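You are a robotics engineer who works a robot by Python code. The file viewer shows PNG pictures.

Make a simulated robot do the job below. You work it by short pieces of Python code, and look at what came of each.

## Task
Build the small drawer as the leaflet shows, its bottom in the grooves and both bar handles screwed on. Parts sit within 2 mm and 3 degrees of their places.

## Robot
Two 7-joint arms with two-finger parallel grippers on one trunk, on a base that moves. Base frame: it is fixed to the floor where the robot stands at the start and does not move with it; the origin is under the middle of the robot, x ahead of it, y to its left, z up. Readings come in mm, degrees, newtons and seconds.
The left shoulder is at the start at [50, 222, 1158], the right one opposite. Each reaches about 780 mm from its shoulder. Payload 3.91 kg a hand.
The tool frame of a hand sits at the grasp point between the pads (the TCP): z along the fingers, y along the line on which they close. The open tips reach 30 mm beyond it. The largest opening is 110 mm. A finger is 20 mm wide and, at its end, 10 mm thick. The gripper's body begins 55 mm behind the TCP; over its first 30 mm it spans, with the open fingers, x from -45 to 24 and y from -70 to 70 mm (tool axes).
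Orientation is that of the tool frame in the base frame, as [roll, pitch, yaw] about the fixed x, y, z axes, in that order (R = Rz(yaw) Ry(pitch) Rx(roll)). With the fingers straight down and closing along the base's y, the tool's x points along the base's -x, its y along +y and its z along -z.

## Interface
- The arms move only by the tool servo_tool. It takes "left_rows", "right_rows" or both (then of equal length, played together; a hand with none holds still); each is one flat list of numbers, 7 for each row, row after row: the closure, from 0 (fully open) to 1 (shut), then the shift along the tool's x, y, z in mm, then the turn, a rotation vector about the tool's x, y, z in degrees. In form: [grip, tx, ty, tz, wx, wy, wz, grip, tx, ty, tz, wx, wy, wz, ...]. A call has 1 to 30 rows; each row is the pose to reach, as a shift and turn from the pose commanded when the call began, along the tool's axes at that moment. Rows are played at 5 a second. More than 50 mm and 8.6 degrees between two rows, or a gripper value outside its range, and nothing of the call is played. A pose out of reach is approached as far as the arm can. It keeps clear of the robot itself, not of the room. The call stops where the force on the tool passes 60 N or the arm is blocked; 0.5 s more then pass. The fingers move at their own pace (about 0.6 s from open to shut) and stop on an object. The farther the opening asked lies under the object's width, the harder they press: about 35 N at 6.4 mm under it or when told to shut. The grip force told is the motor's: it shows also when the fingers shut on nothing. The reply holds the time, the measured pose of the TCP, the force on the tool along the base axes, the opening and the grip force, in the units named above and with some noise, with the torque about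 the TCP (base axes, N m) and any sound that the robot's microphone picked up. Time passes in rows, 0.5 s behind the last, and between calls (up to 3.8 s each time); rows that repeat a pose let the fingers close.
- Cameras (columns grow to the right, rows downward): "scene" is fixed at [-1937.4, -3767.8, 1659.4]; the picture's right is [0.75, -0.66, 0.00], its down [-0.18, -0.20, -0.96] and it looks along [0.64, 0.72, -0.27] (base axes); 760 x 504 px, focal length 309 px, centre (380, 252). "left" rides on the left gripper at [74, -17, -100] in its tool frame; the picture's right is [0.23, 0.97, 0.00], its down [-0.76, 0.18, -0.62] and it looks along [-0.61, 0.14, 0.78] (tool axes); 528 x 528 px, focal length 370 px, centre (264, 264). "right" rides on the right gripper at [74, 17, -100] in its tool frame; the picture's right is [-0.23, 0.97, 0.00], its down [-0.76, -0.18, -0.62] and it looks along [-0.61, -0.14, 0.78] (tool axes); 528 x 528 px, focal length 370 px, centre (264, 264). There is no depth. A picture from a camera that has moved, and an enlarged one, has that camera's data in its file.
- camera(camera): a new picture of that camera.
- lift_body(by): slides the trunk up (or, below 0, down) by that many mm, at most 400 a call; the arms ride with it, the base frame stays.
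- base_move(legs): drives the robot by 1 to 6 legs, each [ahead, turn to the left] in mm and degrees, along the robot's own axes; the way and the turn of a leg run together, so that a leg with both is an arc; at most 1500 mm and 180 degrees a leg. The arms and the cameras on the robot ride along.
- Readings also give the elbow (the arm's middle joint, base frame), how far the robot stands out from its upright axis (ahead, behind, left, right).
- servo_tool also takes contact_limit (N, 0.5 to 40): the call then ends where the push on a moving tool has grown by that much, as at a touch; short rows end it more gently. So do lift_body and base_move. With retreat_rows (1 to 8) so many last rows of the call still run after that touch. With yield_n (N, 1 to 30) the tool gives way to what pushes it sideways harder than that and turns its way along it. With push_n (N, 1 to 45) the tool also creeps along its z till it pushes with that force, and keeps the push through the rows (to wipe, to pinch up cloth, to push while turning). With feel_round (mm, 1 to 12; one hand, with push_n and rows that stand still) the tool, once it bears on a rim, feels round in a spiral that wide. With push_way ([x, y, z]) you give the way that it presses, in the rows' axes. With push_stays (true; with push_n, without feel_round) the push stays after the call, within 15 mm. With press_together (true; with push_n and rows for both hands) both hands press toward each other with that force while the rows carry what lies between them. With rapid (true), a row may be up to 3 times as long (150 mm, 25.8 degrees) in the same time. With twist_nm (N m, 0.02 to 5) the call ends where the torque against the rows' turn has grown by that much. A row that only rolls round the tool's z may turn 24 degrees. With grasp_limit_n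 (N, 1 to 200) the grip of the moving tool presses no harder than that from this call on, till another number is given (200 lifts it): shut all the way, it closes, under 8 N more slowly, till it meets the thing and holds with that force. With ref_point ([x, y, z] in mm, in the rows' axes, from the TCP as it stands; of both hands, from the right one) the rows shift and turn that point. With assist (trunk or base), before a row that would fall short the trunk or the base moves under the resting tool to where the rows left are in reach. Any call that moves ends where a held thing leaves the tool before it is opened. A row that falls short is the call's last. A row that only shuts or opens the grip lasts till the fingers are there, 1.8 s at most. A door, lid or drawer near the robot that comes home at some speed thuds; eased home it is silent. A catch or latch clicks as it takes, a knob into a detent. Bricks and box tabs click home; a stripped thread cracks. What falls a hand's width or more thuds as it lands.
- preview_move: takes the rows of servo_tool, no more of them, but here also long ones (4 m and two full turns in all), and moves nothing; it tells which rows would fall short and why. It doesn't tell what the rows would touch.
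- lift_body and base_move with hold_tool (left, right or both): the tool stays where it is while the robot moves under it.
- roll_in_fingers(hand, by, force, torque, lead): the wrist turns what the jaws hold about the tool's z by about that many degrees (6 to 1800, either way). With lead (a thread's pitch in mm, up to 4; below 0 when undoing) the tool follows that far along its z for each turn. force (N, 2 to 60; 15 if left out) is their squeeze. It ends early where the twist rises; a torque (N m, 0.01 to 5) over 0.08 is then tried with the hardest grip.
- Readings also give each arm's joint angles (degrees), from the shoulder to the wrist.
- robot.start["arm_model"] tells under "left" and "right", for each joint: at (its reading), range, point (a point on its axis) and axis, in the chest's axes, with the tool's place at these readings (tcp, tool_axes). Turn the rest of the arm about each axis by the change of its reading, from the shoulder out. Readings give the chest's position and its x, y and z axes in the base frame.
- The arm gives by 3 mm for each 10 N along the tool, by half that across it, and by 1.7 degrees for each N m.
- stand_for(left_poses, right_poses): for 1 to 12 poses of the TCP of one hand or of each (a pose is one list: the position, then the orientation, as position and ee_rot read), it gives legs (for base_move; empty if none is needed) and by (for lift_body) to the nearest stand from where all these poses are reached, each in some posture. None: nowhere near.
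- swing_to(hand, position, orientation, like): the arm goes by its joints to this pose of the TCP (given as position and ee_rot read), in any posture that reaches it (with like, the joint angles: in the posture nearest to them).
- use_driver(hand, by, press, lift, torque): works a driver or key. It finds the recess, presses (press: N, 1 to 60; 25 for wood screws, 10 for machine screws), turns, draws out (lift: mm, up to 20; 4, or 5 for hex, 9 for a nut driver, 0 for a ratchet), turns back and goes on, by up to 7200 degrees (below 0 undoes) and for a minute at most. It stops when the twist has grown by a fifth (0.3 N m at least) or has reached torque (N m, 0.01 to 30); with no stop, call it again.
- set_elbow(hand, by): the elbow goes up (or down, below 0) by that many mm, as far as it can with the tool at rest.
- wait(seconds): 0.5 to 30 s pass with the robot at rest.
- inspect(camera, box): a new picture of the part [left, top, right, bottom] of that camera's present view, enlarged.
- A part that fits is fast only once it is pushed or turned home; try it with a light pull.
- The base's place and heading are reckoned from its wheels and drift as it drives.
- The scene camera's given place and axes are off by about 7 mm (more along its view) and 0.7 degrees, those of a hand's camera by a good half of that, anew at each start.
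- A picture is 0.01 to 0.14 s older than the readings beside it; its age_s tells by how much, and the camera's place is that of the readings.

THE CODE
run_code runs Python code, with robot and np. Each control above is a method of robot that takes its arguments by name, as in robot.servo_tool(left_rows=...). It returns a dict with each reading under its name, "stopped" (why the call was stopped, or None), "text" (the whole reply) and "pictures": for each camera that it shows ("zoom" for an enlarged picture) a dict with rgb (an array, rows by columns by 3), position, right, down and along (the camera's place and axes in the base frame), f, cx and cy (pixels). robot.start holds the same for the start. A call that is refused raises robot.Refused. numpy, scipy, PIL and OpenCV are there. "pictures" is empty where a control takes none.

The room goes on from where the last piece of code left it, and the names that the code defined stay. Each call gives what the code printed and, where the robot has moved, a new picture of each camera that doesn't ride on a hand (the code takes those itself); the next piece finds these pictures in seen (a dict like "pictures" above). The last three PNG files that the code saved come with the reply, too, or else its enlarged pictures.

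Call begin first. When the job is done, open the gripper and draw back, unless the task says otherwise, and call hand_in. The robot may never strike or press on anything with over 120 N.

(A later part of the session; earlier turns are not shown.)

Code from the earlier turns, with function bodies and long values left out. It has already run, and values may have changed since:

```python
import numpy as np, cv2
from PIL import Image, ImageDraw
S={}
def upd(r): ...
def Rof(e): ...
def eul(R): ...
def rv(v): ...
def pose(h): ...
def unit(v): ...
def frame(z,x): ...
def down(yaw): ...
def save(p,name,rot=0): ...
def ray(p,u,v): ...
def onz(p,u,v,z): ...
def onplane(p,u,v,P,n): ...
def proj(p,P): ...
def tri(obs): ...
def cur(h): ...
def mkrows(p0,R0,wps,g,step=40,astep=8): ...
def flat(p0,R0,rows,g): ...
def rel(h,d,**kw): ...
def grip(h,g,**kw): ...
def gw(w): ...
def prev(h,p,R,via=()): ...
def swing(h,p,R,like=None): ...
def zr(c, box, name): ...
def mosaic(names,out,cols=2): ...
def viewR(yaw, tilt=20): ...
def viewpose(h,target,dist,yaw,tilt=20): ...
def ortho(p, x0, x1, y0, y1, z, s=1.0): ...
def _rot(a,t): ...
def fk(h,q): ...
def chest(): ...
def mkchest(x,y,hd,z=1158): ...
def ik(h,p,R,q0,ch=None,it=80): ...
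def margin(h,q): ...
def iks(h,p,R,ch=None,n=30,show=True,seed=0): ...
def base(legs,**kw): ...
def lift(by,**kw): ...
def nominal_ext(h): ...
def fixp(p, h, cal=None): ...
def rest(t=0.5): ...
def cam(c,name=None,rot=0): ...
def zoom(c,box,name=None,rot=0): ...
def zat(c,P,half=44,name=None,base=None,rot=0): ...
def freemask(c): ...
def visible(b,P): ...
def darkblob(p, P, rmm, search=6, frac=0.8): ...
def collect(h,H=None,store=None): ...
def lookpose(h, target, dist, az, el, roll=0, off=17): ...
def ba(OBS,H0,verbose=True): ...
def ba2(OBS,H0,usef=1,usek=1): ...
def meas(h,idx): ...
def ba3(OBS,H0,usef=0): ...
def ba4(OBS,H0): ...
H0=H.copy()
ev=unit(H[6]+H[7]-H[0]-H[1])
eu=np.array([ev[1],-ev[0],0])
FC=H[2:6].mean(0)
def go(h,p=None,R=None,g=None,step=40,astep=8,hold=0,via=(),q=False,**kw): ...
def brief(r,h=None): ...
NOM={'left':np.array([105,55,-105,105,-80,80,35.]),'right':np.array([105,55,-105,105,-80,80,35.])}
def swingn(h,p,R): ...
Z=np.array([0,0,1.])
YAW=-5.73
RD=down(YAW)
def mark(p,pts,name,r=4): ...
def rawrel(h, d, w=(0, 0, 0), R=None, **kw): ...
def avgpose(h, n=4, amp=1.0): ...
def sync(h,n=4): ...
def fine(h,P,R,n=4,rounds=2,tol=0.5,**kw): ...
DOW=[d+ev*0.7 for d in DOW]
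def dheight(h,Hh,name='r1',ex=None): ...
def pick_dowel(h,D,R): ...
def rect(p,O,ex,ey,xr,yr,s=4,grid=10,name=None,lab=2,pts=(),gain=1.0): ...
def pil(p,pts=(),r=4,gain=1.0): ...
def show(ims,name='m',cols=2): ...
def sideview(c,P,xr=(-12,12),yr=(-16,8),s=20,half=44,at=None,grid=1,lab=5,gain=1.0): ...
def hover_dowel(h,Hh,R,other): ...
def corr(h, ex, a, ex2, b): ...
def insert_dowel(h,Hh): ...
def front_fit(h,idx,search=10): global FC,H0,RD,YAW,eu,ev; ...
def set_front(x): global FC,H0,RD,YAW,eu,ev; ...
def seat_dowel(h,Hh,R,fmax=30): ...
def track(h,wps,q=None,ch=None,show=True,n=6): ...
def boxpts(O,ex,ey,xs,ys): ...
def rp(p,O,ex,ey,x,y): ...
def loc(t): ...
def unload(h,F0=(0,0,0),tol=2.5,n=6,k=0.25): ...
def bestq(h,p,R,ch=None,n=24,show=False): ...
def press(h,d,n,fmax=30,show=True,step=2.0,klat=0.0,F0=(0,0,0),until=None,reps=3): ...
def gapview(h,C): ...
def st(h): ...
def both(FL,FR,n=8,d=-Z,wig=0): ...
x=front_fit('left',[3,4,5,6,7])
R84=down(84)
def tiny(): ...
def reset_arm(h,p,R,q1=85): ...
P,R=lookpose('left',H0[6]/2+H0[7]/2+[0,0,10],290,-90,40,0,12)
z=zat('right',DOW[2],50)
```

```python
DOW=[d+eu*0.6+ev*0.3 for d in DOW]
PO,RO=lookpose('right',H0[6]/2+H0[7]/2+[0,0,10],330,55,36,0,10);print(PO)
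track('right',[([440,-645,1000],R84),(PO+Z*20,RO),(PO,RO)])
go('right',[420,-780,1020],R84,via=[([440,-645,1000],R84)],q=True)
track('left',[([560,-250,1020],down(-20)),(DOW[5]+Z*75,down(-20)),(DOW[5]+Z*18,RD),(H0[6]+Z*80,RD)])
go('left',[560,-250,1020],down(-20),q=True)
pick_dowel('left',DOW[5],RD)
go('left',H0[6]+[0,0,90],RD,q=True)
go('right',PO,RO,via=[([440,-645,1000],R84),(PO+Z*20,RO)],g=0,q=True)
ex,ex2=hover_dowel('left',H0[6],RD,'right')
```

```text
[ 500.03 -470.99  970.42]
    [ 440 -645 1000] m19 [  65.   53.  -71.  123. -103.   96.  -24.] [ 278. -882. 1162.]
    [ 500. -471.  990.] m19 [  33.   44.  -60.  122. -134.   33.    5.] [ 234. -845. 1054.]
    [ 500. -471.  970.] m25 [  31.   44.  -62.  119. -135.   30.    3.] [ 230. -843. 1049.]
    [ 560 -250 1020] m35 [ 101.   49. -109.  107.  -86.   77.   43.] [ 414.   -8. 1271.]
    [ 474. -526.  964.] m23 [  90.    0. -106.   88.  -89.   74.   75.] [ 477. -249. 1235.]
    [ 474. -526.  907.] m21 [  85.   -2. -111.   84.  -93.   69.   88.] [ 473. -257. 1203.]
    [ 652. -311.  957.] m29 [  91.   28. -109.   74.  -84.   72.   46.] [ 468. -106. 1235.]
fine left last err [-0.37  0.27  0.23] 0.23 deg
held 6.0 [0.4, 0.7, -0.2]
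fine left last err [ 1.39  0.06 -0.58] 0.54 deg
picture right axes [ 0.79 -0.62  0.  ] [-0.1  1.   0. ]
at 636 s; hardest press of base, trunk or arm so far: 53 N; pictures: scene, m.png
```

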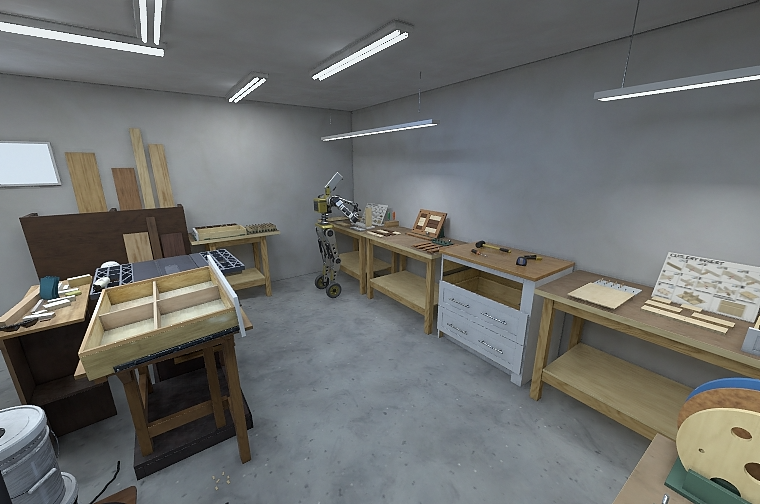

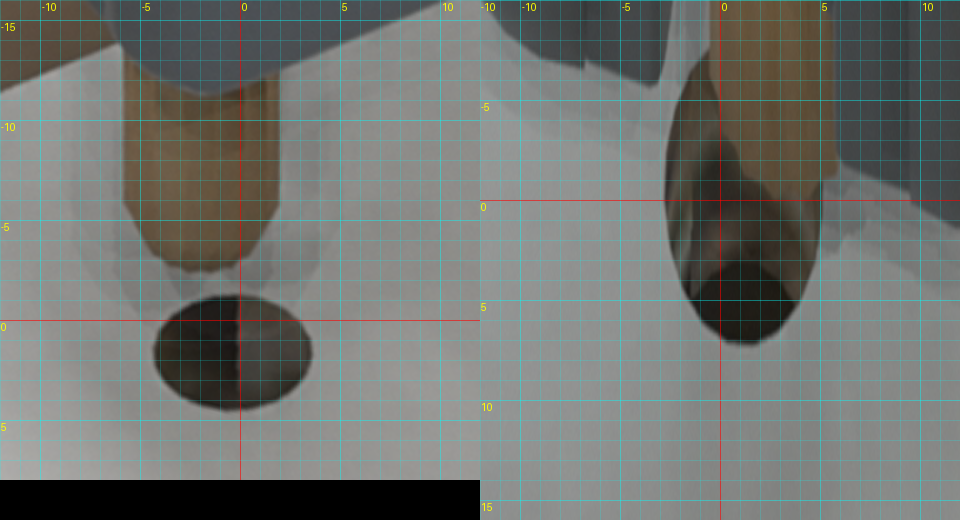

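```python
def insert_dowel(h,Hh):
    log=press(h,-Z,4,fmax=9,step=2.5,klat=0.15)
    zt=pose(h)[0][2]-48.5-Hh[2]; print('tip depth',-zt)
    if zt>-1.6: print('NOT IN'); return False
    press(h,-Z,6,fmax=13,step=2.5,klat=0.15,show=False)
    p=pose(h)[0]; print('depth',Hh[2]+48.5-p[2],S[h+'_force'])
    unload(h,k=0.3)
    grip(h,gw(24),q=True); rel(h,[0,0,30],q=True); return True
def seat_dowel(h,Hh,R,fmax=30):
    grip(h,1.0,q=True)
    fine(h,Hh+[0,0,66],R,n=3,rounds=1)
    go(h,Hh+[0,0,44],R,step=3,contact_limit=5)
    log=press(h,-Z,9,fmax=fmax,step=3.5,klat=0.2)
    print('proud',pose(h)[0][2]-31.5-Hh[2])
    unload(h,k=0.4); rel(h,[0,0,35],q=True,step=12)
d=corr('left',ex,1.55,ex2,-2.3)
if insert_dowel('left',H0[6]):
    seat_dowel('left',H0[6],RD); rest()
    show([sideview('right',H0[6],yr=(-24,6),s=14)[0]])
```

```text
shift [ 0.16 -2.3 ]
   0 [ 651.8 -313.   927.1] adv 1.8 F [-0.1 -0.7 -0.3] T [-0.03, 0.03, 0.0] w 6.0 
   1 [ 652.3 -312.7  924.2] adv 4.7 F [ 0.2 -0.3 -0.2] T [0.0, 0.01, 0.02] w 6.0 
   2 [ 650.8 -312.1  922. ] adv 6.9 F [ 2.1 -0.2  2.1] T [-0.02, 0.0, -0.01] w 6.0 
   3 [ 651.3 -312.4  922. ] adv 6.9 F [0.  0.7 4.4] T [-0.02, 0.02, -0.01] w 6.0 
tip depth 3.2999999999999545
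depth 8.399999999999977 [-1.3, 1.8, 14.0]
unloaded [0.5 0.  0.3]
fine left last err [-0.6  -0.58  0.03] 0.31 deg
L [653.0, -311.5, 929.9] [179.6, -0.1, -6.5] F [-1.3, -0.2, 0.1] T [-0.02, 0.01, -0.03] w 0.1 g 25.1
   >> stopped in row 7 (left hand): the force on the tool changed by as much as was asked; the commanded pose now lies on the row's line, as far along as the tool got
   0 [ 652.6 -311.9  930.4] adv -0.5 F [-0.1  0.5  7.1] T [-0.04, 0.03, 0.02] w 0.1 
   1 [ 652.5 -311.9  930.3] adv -0.4 F [-0.5  2.4 12.8] T [0.03, 0.0, -0.01] w 0.1 
   2 [ 652.8 -311.8  928.7] adv 1.2 F [-1.5  1.5 15.9] T [0.0, 0.08, -0.01] w 0.1 
   3 [ 652.8 -310.3  928.3] adv 1.6 F [-2.1  1.6 20.5] T [0.1, 0.1, -0.03] w 0.1 
   4 [ 652.6 -311.5  926. ] adv 3.9 F [-1.9  1.5 23.9] T [0.06, 0.11, 0.0] w 0.1 
   5 [ 652.6 -311.5  925.7] adv 4.2 F [-2.9  3.2 29.6] T [0.07, 0.13, -0.05] w 0.1 
   6 [ 652.5 -311.4  925.7] adv 4.2 F [-2.9  3.1 36.4] T [0.07, 0.19, -0.05] w 0.1 
proud 17.40000000000009
unloaded [ 0.2  0.6 -0.2]
at 665 s; hardest press of base, trunk or arm so far: 53 N; pictures: scene, m.png
```

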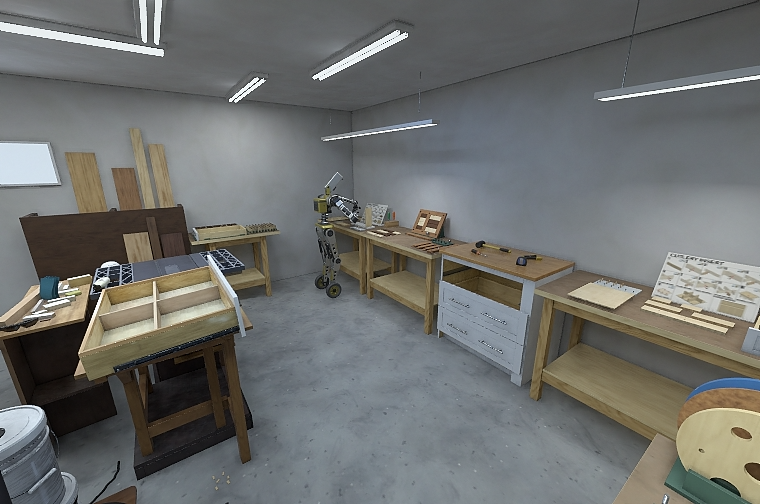

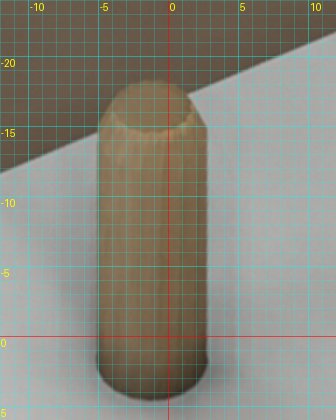

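```python
go('right',[420,-800,1020],R84,via=[(PO+Z*20,RO),([440,-645,1000],R84)],q=True)
pick_dowel('left',DOW[4],RD)
go('left',H0[7]+[0,0,90],RD,q=True)
go('right',PO,RO,via=[([440,-645,1000],R84),(PO+Z*20,RO)],g=0,q=True)
ex,ex2=hover_dowel('left',H0[7],RD,'right')
```

```text
fine left last err [0.79 0.24 0.03] 0.49 deg
held 6.2 [-0.7, -0.7, 0.7]
fine left last err [-0.1  -1.16  1.05] 0.39 deg
picture right axes [ 0.85 -0.52  0.  ] [-0.12  0.99  0.  ]
at 700 s; hardest press of base, trunk or arm so far: 53 N; pictures: scene, m.png
```

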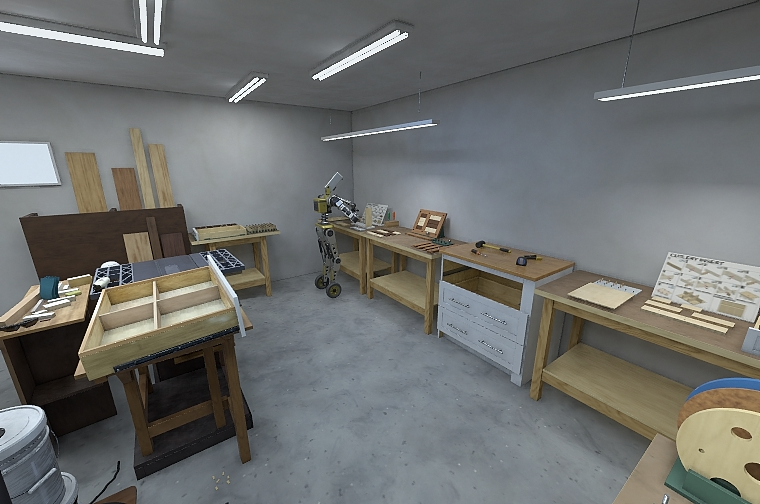

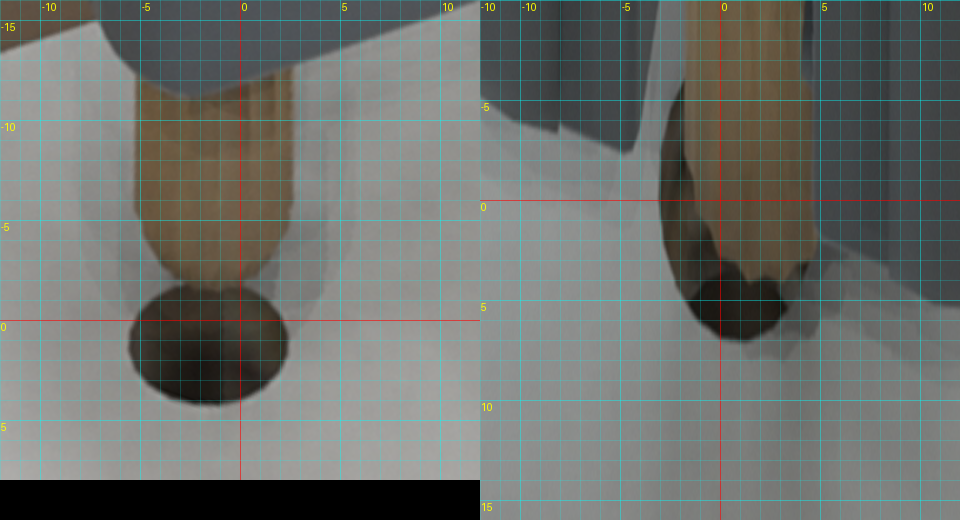

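```python
d=corr('left',ex,-0.3,ex2,-1.2)
if insert_dowel('left',H0[7]):
    seat_dowel('left',H0[7],RD); rest()
    show([sideview('right',H0[7],yr=(-24,6),s=14)[0],sideview('right',H0[6],yr=(-24,6),s=14)[0]])
```

```text
shift [-1.18 -1.35]
   0 [ 615.8 -306.8  926.6] adv 1.5 F [-0.2 -0.3  0.6] T [0.0, 0.01, 0.01] w 6.2 
   1 [ 616.  -308.1  924.2] adv 3.9 F [-0.4  1.   0. ] T [0.0, 0.0, 0.03] w 6.2 
   2 [ 615.7 -306.8  922.7] adv 5.4 F [-0.2  0.  -0.1] T [0.0, 0.03, 0.02] w 6.2 
   3 [ 616.5 -308.3  921.4] adv 6.7 F [-1.6 -0.1  2.8] T [0.01, 0.01, 0.01] w 6.2 
tip depth 3.8999999999999773
depth 16.799999999999955 [-0.9, 0.4, 9.2]
unloaded [ 0.2  0.3 -0.7]
fine left last err [ 0.58 -1.02 -0.73] 0.15 deg
L [616.5, -306.9, 932.7] [179.9, 0.1, -6.4] F [0.4, -0.6, 0.3] T [0.0, 0.01, 0.04] w 0.0 g 25.4
   >> stopped in row 6 (left hand): the force on the tool changed by as much as was asked; the commanded pose now lies on the row's line, as far along as the tool got
   0 [ 615.6 -306.4  932.9] adv -0.2 F [ 0.  -0.2  4.3] T [-0.04, 0.04, -0.03] w 0.0 
   1 [ 617.1 -307.2  932.8] adv -0.1 F [-1.2  1.3  9.7] T [0.02, 0.06, 0.0] w 0.0 
   2 [ 616.4 -308.1  930.5] adv 2.2 F [ 0.8  1.4 13.1] T [0.04, -0.02, 0.02] w 0.0 
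   3 [ 617.7 -306.5  928.2] adv 4.5 F [ 0.1  0.4 16.1] T [0.04, 0.04, 0.07] w 0.0 
   4 [ 617.7 -307.5  926.5] adv 6.2 F [-2.   1.6 19.2] T [0.04, 0.13, 0.03] w 0.0 
   5 [ 617.7 -307.1  926.3] adv 6.4 F [-1.1  2.8 24.9] T [0.05, 0.13, -0.01] w 0.0 
   6 [ 616.9 -306.9  925.1] adv 7.6 F [-3.7  2.4 30.5] T [0.09, 0.15, 0.05] w 0.0 
proud 16.800000000000068
unloaded [-1.1  0.5  1.9]
at 729 s; hardest press of base, trunk or arm so far: 53 N; pictures: scene, m.png
```

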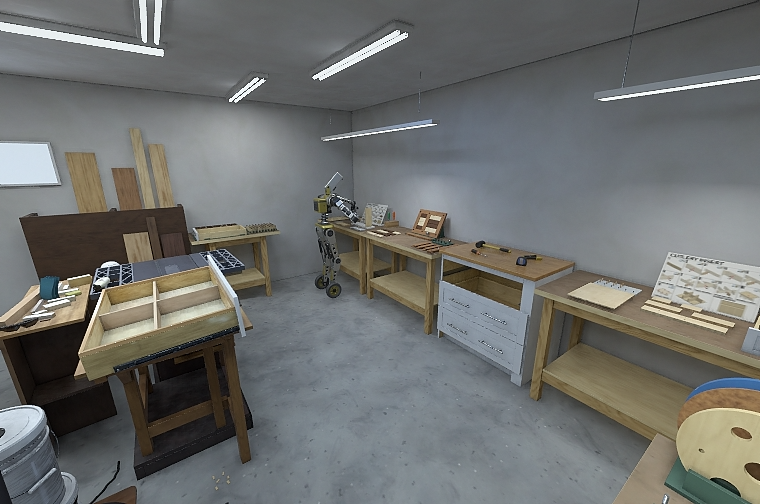

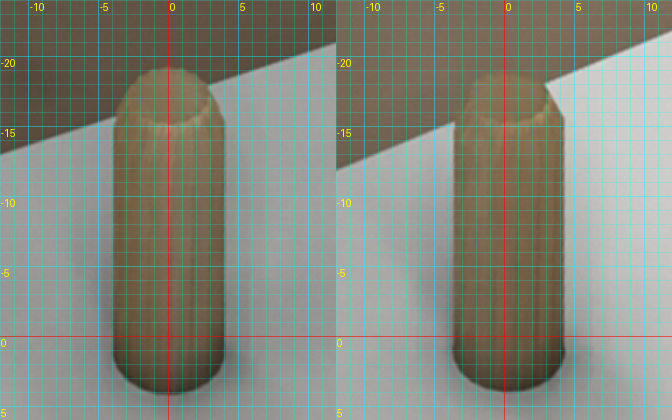

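```python
go('right',[420,-700,1040],R84,via=[(PO+Z*20,RO),([440,-645,1010],R84)],q=True)
P,R=lookpose('left',[520,-260,874],400,-6,95,0,14)
go('left',P,R,g=0,q=True);rest();b=cam('left')
x=front_fit('left',[3,4,5]);set_front(x)
u,v=proj(b,[465,-240,874]);z=zoom('left',[u-135,max(0,v-135),u+135,max(0,v-135)+270])
show([b,rect(z,[465,-240,873.8],-ev,-eu,(-140,140),(-60,60),4,5)],cols=1)
SA=np.array([465,-240,891.8]);TA=FC-21*eu+157*ev+Z*122.5
for y0,sg in ((84,-1),(-96,1)):
    print('pick yaw',y0); q=bestq('right',SA,down(y0),show=True)
    if q is None: continue
    Rt=frame(ev,sg*Z)
    track('right',[(SA+[0,0,120],down(y0)),([460,-400,1060],down(y0+sg*90)),([460,-450,1060],down(y0+sg*150)),([520,-420,1070],frame(ev-Z,sg*(ev+Z))),(TA+Z*40,Rt),(TA,Rt)],q=q)
```

```text
code45:12: RuntimeWarning: Mean of empty slice.
  a=A-A.mean(0);bb=B-B.mean(0); th=np.arctan2((a[:,0]*bb[:,1]-a[:,1]*bb[:,0]).sum(),(a*bb).sum())
numpy/_core/_methods.py:144: RuntimeWarning: invalid value encountered in scalar divide
  ret = ret.dtype.type(ret / rcount)
Traceback (most recent call last):
  File "code76", line 5, in <module>
    x=front_fit('left',[3,4,5]);set_front(x)
  File "code45", line 12, in front_fit
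    a=A-A.mean(0);bb=B-B.mean(0); th=np.arctan2((a[:,0]*bb[:,1]-a[:,1]*bb[:,0]).sum(),(a*bb).sum())
                                                 ~^^^^^
IndexError: too many indices for array: array is 1-dimensional, but 2 were indexed
at 735 s; hardest press of base, trunk or arm so far: 53 N; pictures: scene
```

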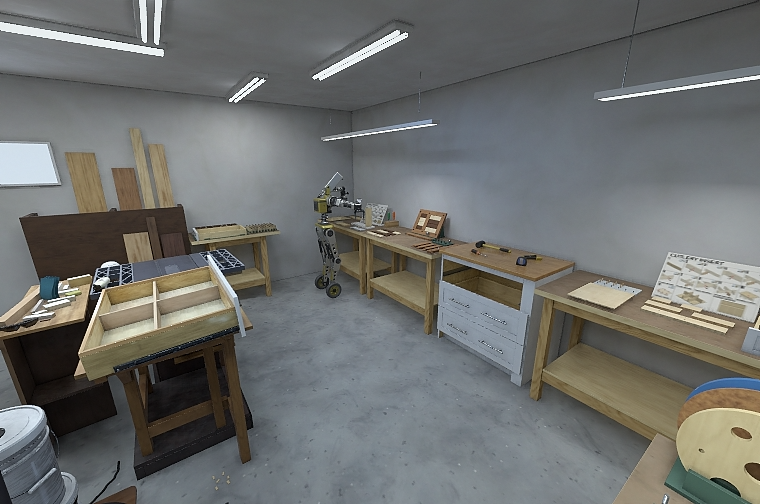

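```python
u,v=proj(b,[465,-240,874]);z=zoom('left',[u-135,max(0,v-135),u+135,max(0,v-135)+270])
show([b,rect(z,[465,-240,873.8],-ev,-eu,(-140,140),(-60,60),4,5)],cols=1)
SA=np.array([465,-240,891.8]);TA=FC-21*eu+157*ev+Z*122.5
for y0,sg in ((84,-1),(-96,1)):
    print('pick yaw',y0); q=bestq('right',SA,down(y0),show=True)
    if q is None: continue
    Rt=frame(ev,sg*Z)
    track('right',[(SA+[0,0,120],down(y0)),([460,-400,1060],down(y0+sg*90)),([460,-450,1060],down(y0+sg*150)),([520,-420,1070],frame(ev-Z,sg*(ev+Z))),(TA+Z*40,Rt),(TA,Rt)],q=q)
```

```text
pick yaw 84
pick yaw -96
at 735 s; hardest press of base, trunk or arm so far: 53 N; pictures: m.png
```

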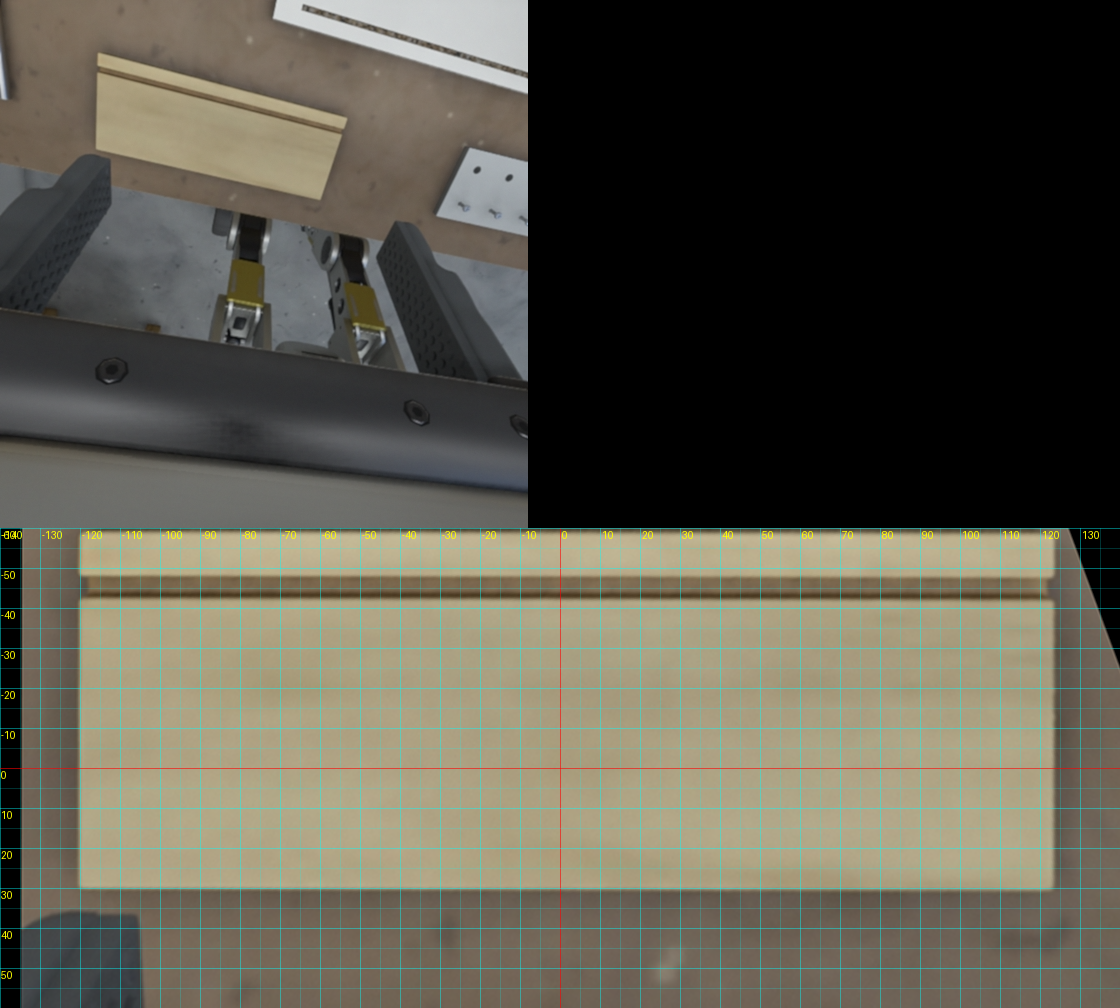

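```python
z=zoom('scene',[230,200,330,310],'z')
for uv in [(279,231),(272,296),(277,224)]: print(uv,onz(seen['scene'],*uv,850),onz(seen['scene'],*uv,0))
print('edge',onz(b,0,164,858.8),onz(b,380,240,858.8),onz(b,528,269,858.8))
SA=np.array([479.4,-243.2,891.8])
ch=mkchest(110,-235,-6,1235)
for y0,sg in ((84,-1),(-96,1)):
    print('pick yaw',y0); q=bestq('right',SA,down(y0),ch=ch,show=True)
    if q is None: continue
    Rt=frame(ev,sg*Z)
    track('right',[(SA+[0,0,120],down(y0)),([460,-350,1060],down(y0+sg*90)),([460,-400,1060],down(y0+sg*150)),([520,-400,1070],frame(ev-Z,sg*(ev+Z))),(TA+Z*40,Rt),(TA,Rt)],q=q,ch=ch)
```

```text
(279, 231) [-324.18   20.18  850.  ] [1369.97 3998.16    0.  ]
(272, 296) [-1237.64 -1924.56   850.  ] [-502.78   11.13   -0.  ]
(277, 224) [-133.98  514.74  850.  ] [1759.89 5012.11    0.  ]
edge [415.62  -7.78 858.8 ] [ 373.57 -447.36  858.8 ] [ 354.52 -655.11  858.8 ]
pick yaw 84
   m32 [  71.    9.  -97.   92. -110.   81.   -4.] [ 411. -519. 1134.]
   m32 [  75.    9. -103.   92. -106.   76.   -3.] [ 419. -516. 1155.]
   m31 [  78.    8. -105.   92. -104.   74.   -2.] [ 422. -513. 1166.]
    [ 479. -243. 1012.] m23 [ 82.  11. -87. 100. -98.  92.  -1.] [ 424. -527. 1193.]
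    [ 460 -350 1060] m16 [ 83.  31. -79. 116. -93.  99.  85.] [ 384. -625. 1204.]
    [ 460 -400 1060] m15 [ 81.  41. -77. 120. -92. 100. 138.] [ 353. -664. 1203.]
    [ 520 -400 1070] m23 [ 63.  55. -61. 108. -72.  67. 135.] [ 282. -710. 1158.]
    [ 622. -333. 1039.] m46 [ 46.  27. -47.  68. -42.  64.  90.] [ 326. -605. 1055.]
    [ 622. -333.  999.] m47 [ 44.  24. -47.  61. -42.  67.  83.] [ 325. -591. 1044.]
pick yaw -96
   m3 [  32.   -2.  -52.   92. -154.  112.  149.] [ 306. -455.  990.]
   m2 [  58.    9.  -83.   92. -122.   93.  170.] [ 385. -516. 1080.]
   m1 [ 111.  -16. -146.   92.  -56.   33.  169.] [ 415. -396. 1318.]
    [ 479. -243. 1012.] m0 [  59.    5.  -64.  100. -119.  115.  171.] [ 395. -496. 1091.]
    [ 460 -350 1060] m1 [  68.   27.  -63.  116. -101.  113.   83.] [ 380. -606. 1142.]
    [ 460 -400 1060] m3 [ 70.  37. -64. 120. -98. 109.  17.] [ 353. -652. 1158.]
    [ 520 -400 1070] m16 [ 51.  49. -46. 108. -79.  75. -43.] [ 282. -694. 1118.]
    [ 622. -333. 1039.] m45 [ 41.  22. -35.  68. -54.  69. -85.] [ 319. -582. 1033.]
    [ 622. -333.  999.] m43 [ 39.  20. -35.  61. -54.  72. -92.] [ 318. -570. 1025.]
at 735 s; hardest press of base, trunk or arm so far: 53 N; pictures: z.png
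```

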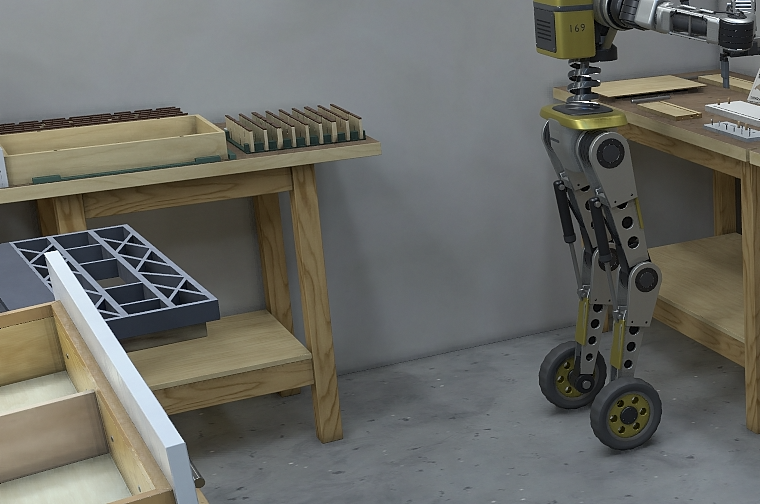

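```python
def relegs(x,y,hd,back=200):
    x0,y0,h0=S['robot x, y, heading']
    x1,y1=x0-back*np.cos(np.radians(h0)),y0-back*np.sin(np.radians(h0))
    a=np.degrees(np.arctan2(y-y1,x-x1)); d=np.hypot(x-x1,y-y1)
    return [[-back,0],[0,a-h0],[d,0],[0,hd-a]]
go('right',[410,-690,1100],down(30),q=True)
go('left',[480,-240,1150],down(-20),q=True)
legs=relegs(115,-235,-5.5);print(legs)
base(legs)
tiny()
```

```text
[[-200, 0], [0, np.float64(42.630064031995445)], [np.float64(252.59811894267855), 0], [0, np.float64(-40.93006403199544)]]
L [481.1, -78.2, 1150.3] [-179.8, 0.0, -19.9] F [-0.5, -0.8, -0.5] T [-0.06, 0.03, 0.0] w 109.5 g 0.1
R [410.9, -528.5, 1098.8] [179.8, 0.2, 29.9] F [-0.2, 0.3, 0.4] T [-0.01, 0.02, 0.0] w 109.9 g 0.0
base [112.5, -249.2, -7.4] [108.1, -246.3, 1237.8] [451.0, 293.0, 525.0, 548.0]
at 745 s; hardest press of base, trunk or arm so far: 53 N; pictures: scene, n.png
```

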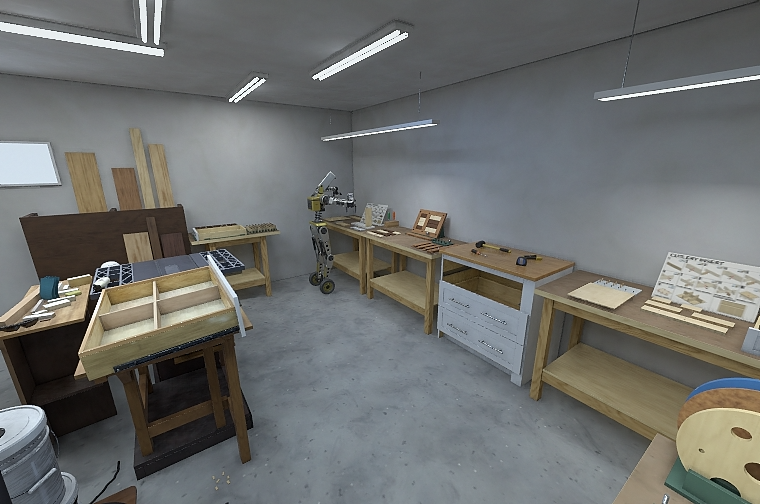

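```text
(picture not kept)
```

```python
FC_old,YAW_old=FC.copy(),YAW
P,R=lookpose('left',[600,-370,876],380,-40,85,0,17)
go('left',P,R,q=True);rest();b=cam('left')
x=front_fit('left',[3,4,5],search=20)
show([pil(b,H0)])
```

```text
2 holes; centre [ 620.82 -497.22] yaw -6.95 res 0.04
at 748 s; hardest press of base, trunk or arm so far: 53 N; pictures: scene, m.png
```

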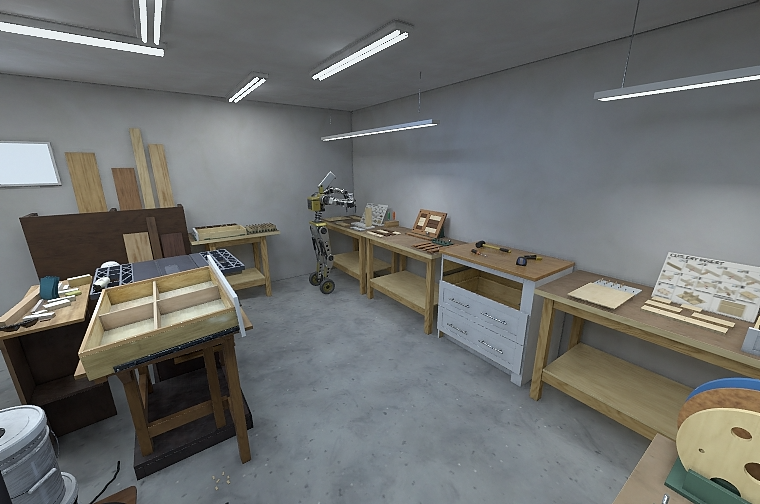

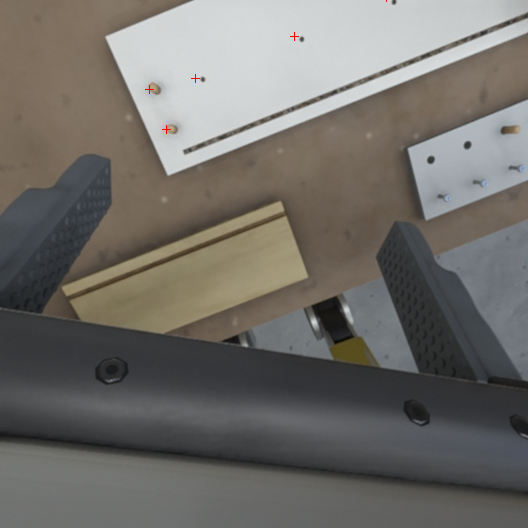

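```python
W={'SA':SA.copy(),'drv':np.array([844.0,-789.6,927]),'e1':np.array([415.6,-7.8,858.8]),'e2':np.array([354.5,-655.1,858.8])}
for i in range(6): W['dow%d'%i]=DOW[i].copy()
for i,p in enumerate([[415.3,-722.4,894],[419.2,-682.6,894],[421.7,-642,886.5],[425.6,-602.4,886.5],[429.7,-562.8,886.5],[433.7,-523,886.5]]): W['scr%d'%i]=np.array(p)+[0.6,1,0]
def reframe(c_old,c_new,dyaw):
    Rz=rv([0,0,dyaw])
    for k in W:
        zz=W[k][2]; W[k]=np.r_[c_new[:2],0]+Rz@(W[k]-np.r_[c_old[:2],0]); W[k][2]=zz
set_front(x); reframe(FC_old,FC,YAW-YAW_old); SA=W['SA'];print(SA)
z=zoom('left',[55,130,320,395])
im=rect(z,[SA[0],SA[1],873.8],-ev,-eu,(-140,140),(-60,60),4,5)
PL,RL=lookpose('left',FC-21*eu+182.5*ev+Z*15,300,-85,35,0,12);print(PL)
track('left',[([560,-50,1080],down(-60)),(PL,RL)])
go('left',[560,-20,1080],down(-60),q=True);print(S['left_elbow'],S['stands out'])
RA=down(YAW+90)
go('right',SA+Z*70,RA,via=[([450,-400,1060],RA)],q=True);print(S['right_joint angles'])
show([im])
```

```text
[ 477.07 -246.8   891.8 ]
[ 589.21 -133.09  956.68]
    [ 560  -50 1080] m27 [ 104.   57. -101.  108.  -83.   88.   -2.] [ 390.  183. 1276.]
    [ 589. -133.  957.] m34 [ 55.  59. -81.  89. -29.  42. -97.] [ 356.  194. 1142.]
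[369.5, 197.8, 1269.9] [504.0, 293.0, 541.0, 548.0]
[73.0, 7.1, -88.0, 95.0, -106.9, 91.3, -3.0]
at 753 s; hardest press of base, trunk or arm so far: 53 N; pictures: scene, m.png
```

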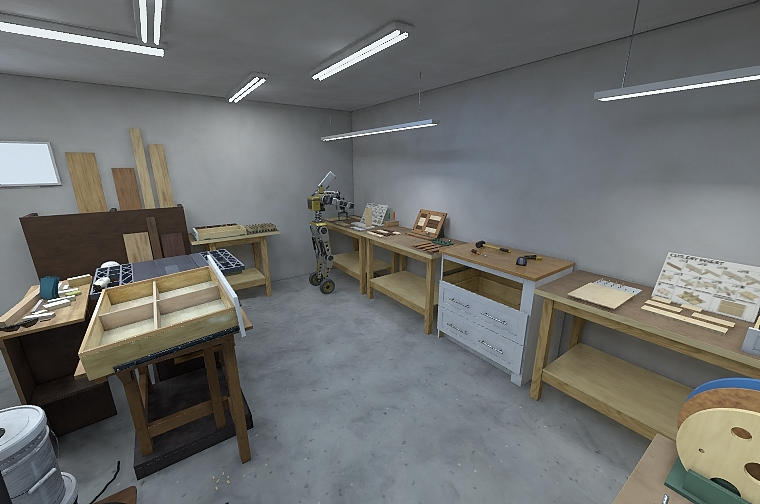

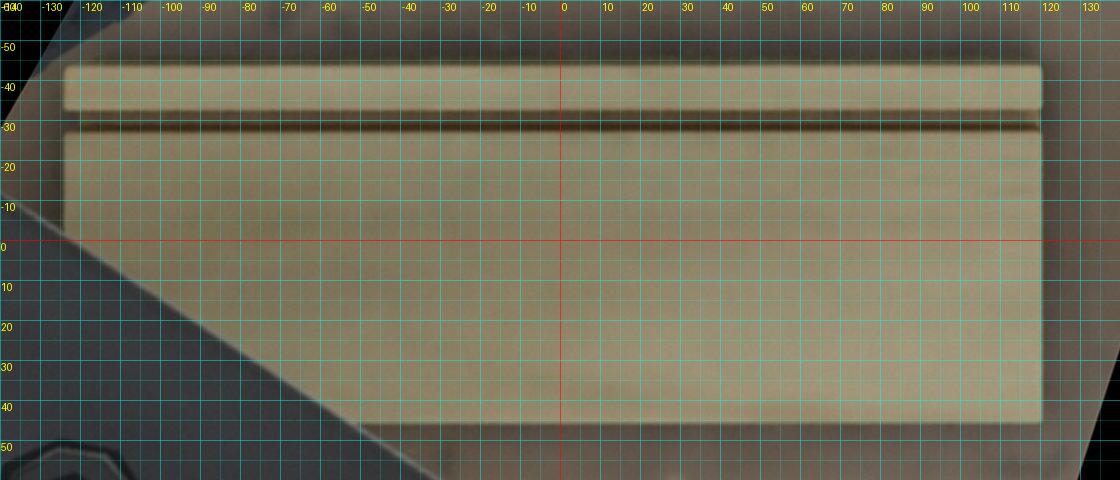

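```python
SA=SA+ev*1.8-eu*1.0
fine('right',SA+[0,0,25],RA,n=3)
go('right',SA,RA,step=5,contact_limit=5);rest();print('tip z',pose('right')[0][2]-31.5)
r=grip('right',1.0)
assert 87<r['right_gripper_width']<91
rel('right',[0,0,50],step=10,hold=1)
TA=FC-21*eu+158*ev+Z*122.5; Rt=frame(ev,-Z); y0=YAW+90
wps=[([450,-280,1040],RA),([420,-330,1060],down(y0-90)),([450,-380,1060],down(y0-150)),([530,-400,1080],frame(ev-Z,-(ev+Z))),(TA+Z*55,Rt)]
ok,_=track('right',wps)
if ok: go('right',*wps[-1],via=wps[:-1],step=30,astep=6)
tiny()
```

```text
fine right last err [-0.8  -0.1   0.03] 0.27 deg
R [475.1, -246.3, 891.0] [-179.8, 0.3, 82.7] F [-0.1, 0.3, -0.3] T [0.0, 0.0, 0.01] w 109.9 g 0.1
tip z 859.5
R [475.2, -246.6, 891.2] [-179.6, 0.0, 82.7] F [0.6, -0.1, 3.6] T [-0.08, 0.22, 0.01] w 89.7 g 34.7
R [476.3, -245.6, 941.8] [-179.6, 0.0, 82.7] F [0.7, -0.5, -0.5] T [-0.05, -0.01, -0.01] w 90.3 g 0.0
    [ 450 -280 1040] m16 [ 79.  14. -81. 109. -98.  99.   3.] [ 411. -563. 1188.]
    [ 420 -330 1060] m10 [ 76.  23. -75. 121. -96. 105.  95.] [ 390. -608. 1178.]
    [ 450 -380 1060] m9 [ 74.  32. -71. 119. -97. 106. 143.] [ 366. -645. 1174.]
    [ 530 -400 1080] m17 [ 56.  45. -50. 105. -80.  75. 139.] [ 293. -698. 1127.]
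    [ 619. -338. 1054.] m44 [ 42.  21. -37.  70. -54.  67.  97.] [ 316. -595. 1040.]
R [465.0, -261.1, 991.8] [-179.7, -0.1, 82.6] F [0.6, 0.3, 0.4] T [0.0, 0.01, 0.01] w 0.1 g 27.8
   >> stopped in row 4 (right hand): the held thing left the tool; the commanded pose is now the measured one
at 767 s; hardest press of base, trunk or arm so far: 53 N; pictures: scene, n.png
```

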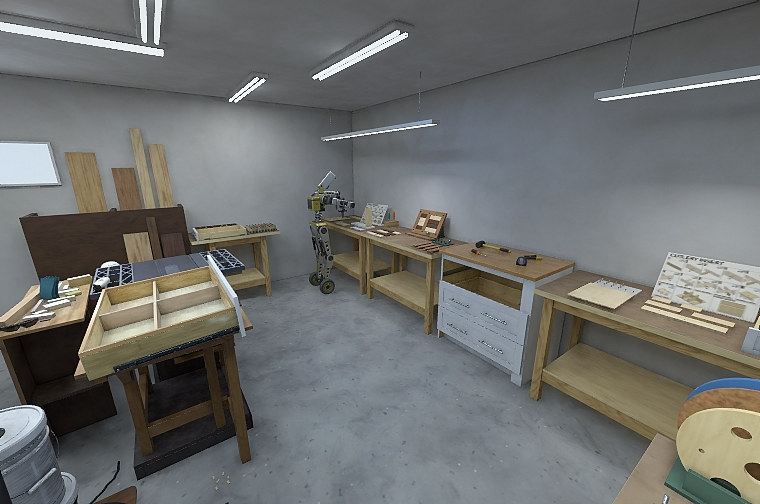

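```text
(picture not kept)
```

```python
grip('right',0.0,q=True);rest()
b=cam('right');c=cam('left');z=zoom('scene',[320,205,380,245])
show([b,c,z])
```

```text
at 769 s; hardest press of base, trunk or arm so far: 53 N; pictures: scene, m.png
```

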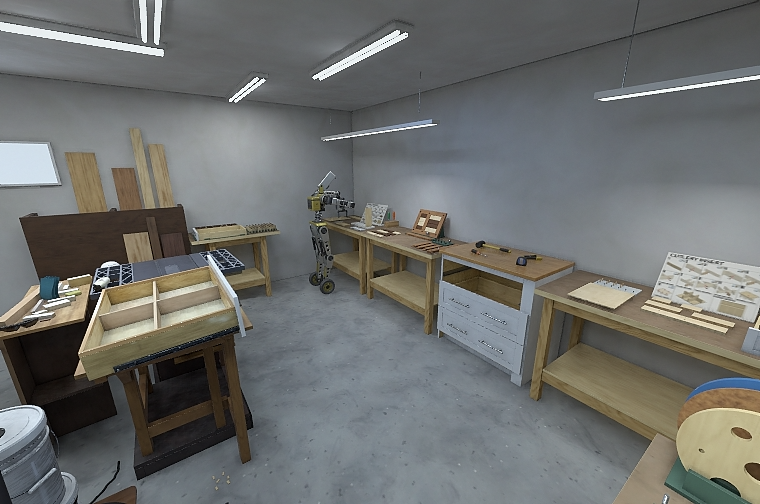

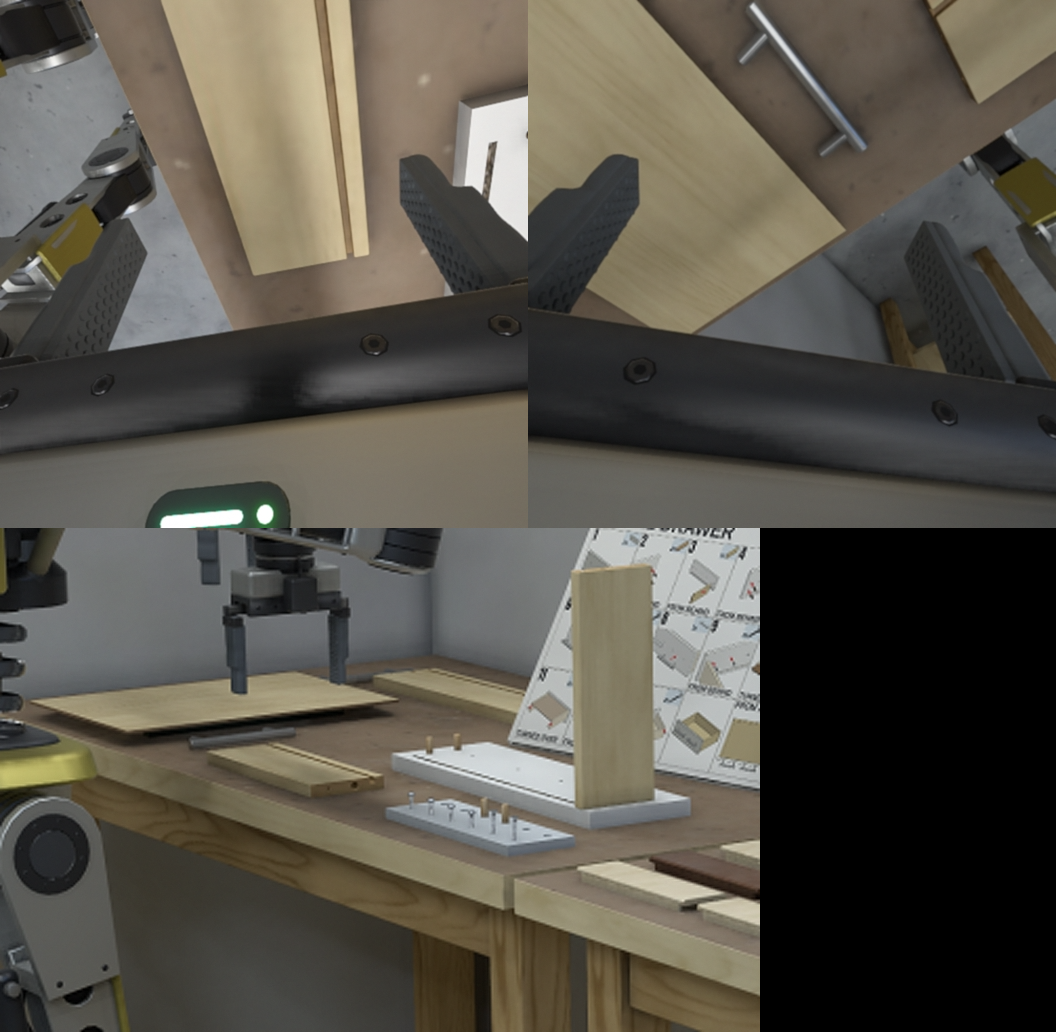

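```python
P,R=lookpose('right',[SA[0],SA[1],874],400,YAW+90,88,0,16)
go('right',[450,-300,1060],RA,q=True)
P,R=lookpose('left',[SA[0],SA[1],874],380,-30,88,0,16)
go('right',[420,-520,1060],RA,q=True)
go('left',P,R,q=True);rest();b=cam('left')
u,v=proj(b,[SA[0],SA[1],874]);z=zoom('left',[u-140,max(0,v-140),u+140,max(0,v-140)+280])
show([b,rect(z,[SA[0],SA[1],873.8],-ev,-eu,(-145,145),(-70,70),4,5)],cols=1)
```

```text
at 774 s; hardest press of base, trunk or arm so far: 53 N; pictures: scene, m.png
```

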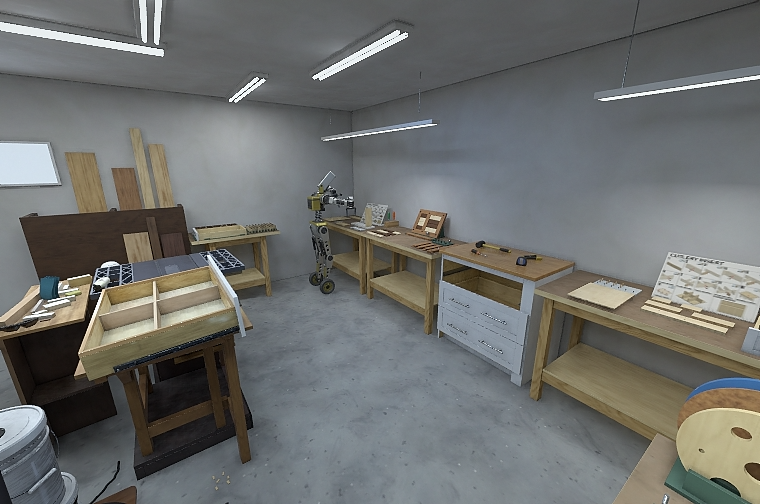

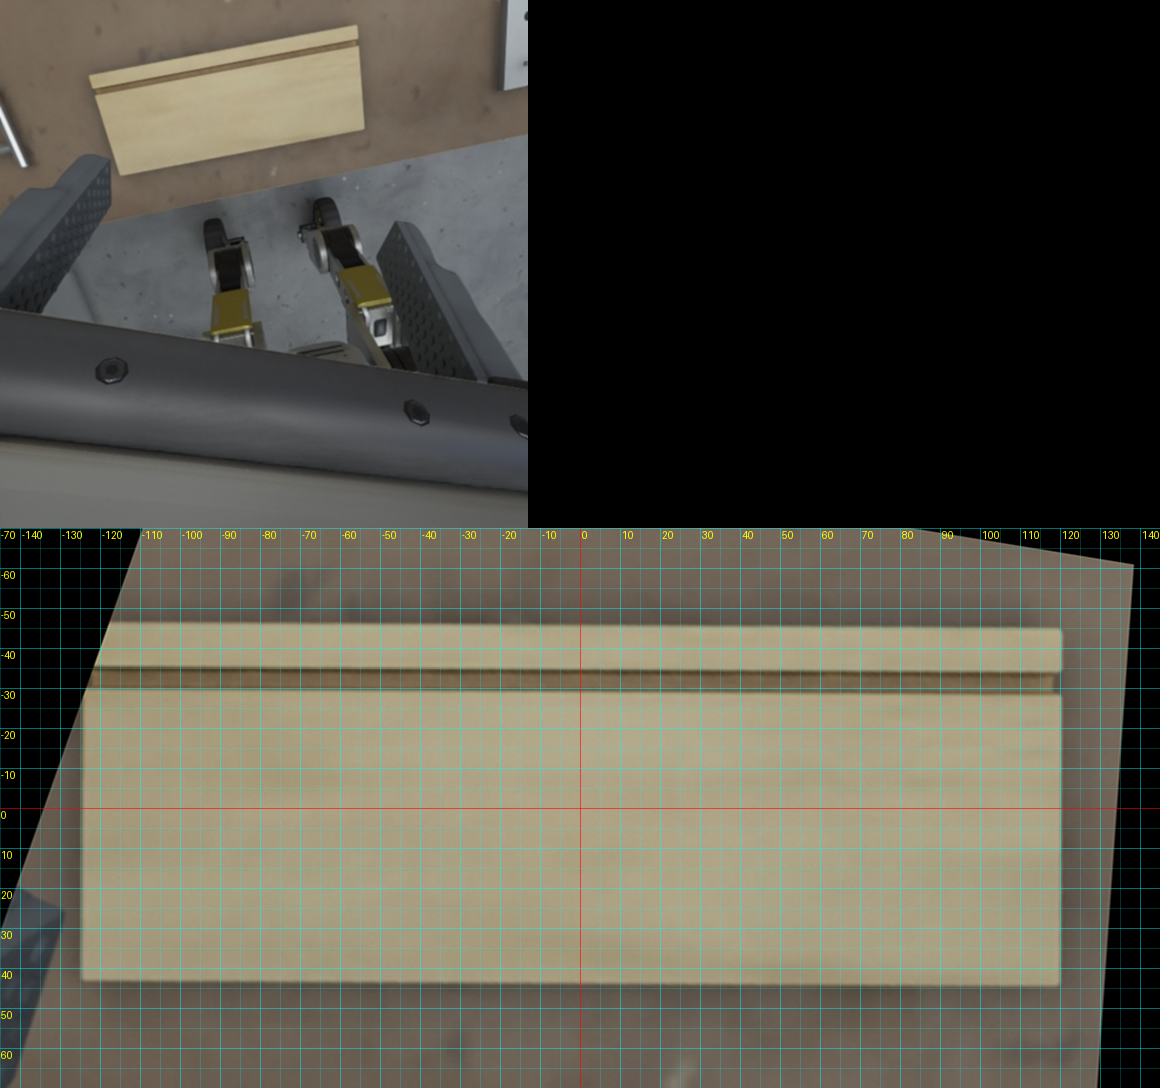

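```python
SA=SA+ev*2.1+eu*1.0; RA=down(YAW+90-0.35)
go('left',[560,-20,1080],down(-60),q=True)
go('right',SA+Z*70,RA,via=[([450,-400,1060],RA)],q=True)
fine('right',SA+[0,0,25],RA,n=3)
go('right',SA+Z*0.5,RA,step=5,contact_limit=5);rest();print('tip z',pose('right')[0][2]-31.5)
r=grip('right',1.0,hold=3)
rel('right',[0,0,8],step=4,hold=2)
for i in range(3): brief(rest(1.5),'right')
rel('right',[0,0,20],step=5,hold=2)
for i in range(2): brief(rest(1.5),'right')
show([cam('right')])
```

```text
fine right last err [-0.28  0.43  0.  ] 0.31 deg
R [479.1, -243.3, 893.4] [-179.7, 0.0, 82.6] F [0.2, 0.2, -0.5] T [0.01, 0.0, 0.0] w 109.9 g 0.1
tip z 862.1
R [478.9, -242.7, 892.9] [-179.7, -0.1, 82.6] F [0.0, -0.4, 0.1] T [0.19, 0.08, 0.02] w 89.5 g 35.0
R [478.1, -243.2, 901.9] [-179.7, -0.1, 82.6] F [0.0, 0.2, -1.7] T [0.03, 0.02, -0.01] w 89.5 g 35.1
R [478.0, -243.2, 901.7] [-179.7, -0.1, 82.6] F [0.5, 0.2, -1.9] T [-0.02, 0.01, 0.04] w 89.5 g 35.3
R [478.0, -243.2, 901.7] [-179.7, -0.1, 82.6] F [-0.7, -0.2, -0.9] T [0.01, 0.03, 0.01] w 89.5 g 34.7
R [478.0, -243.2, 901.7] [-179.7, -0.1, 82.6] F [-0.2, 0.4, -1.8] T [-0.04, 0.0, 0.01] w 89.5 g 35.5
R [477.8, -243.9, 921.2] [-179.7, -0.1, 82.6] F [-0.3, -0.3, -1.3] T [-0.02, -0.01, 0.02] w 89.5 g 34.3
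R [477.8, -243.9, 921.0] [-179.7, -0.1, 82.6] F [-0.2, -1.1, -1.7] T [-0.04, 0.02, 0.01] w 89.5 g 35.0
R [477.8, -243.9, 921.1] [-179.7, -0.1, 82.6] F [-0.4, 0.0, -2.3] T [0.01, 0.05, 0.01] w 89.5 g 35.0
at 800 s; hardest press of base, trunk or arm so far: 53 N; pictures: scene, m.png
```

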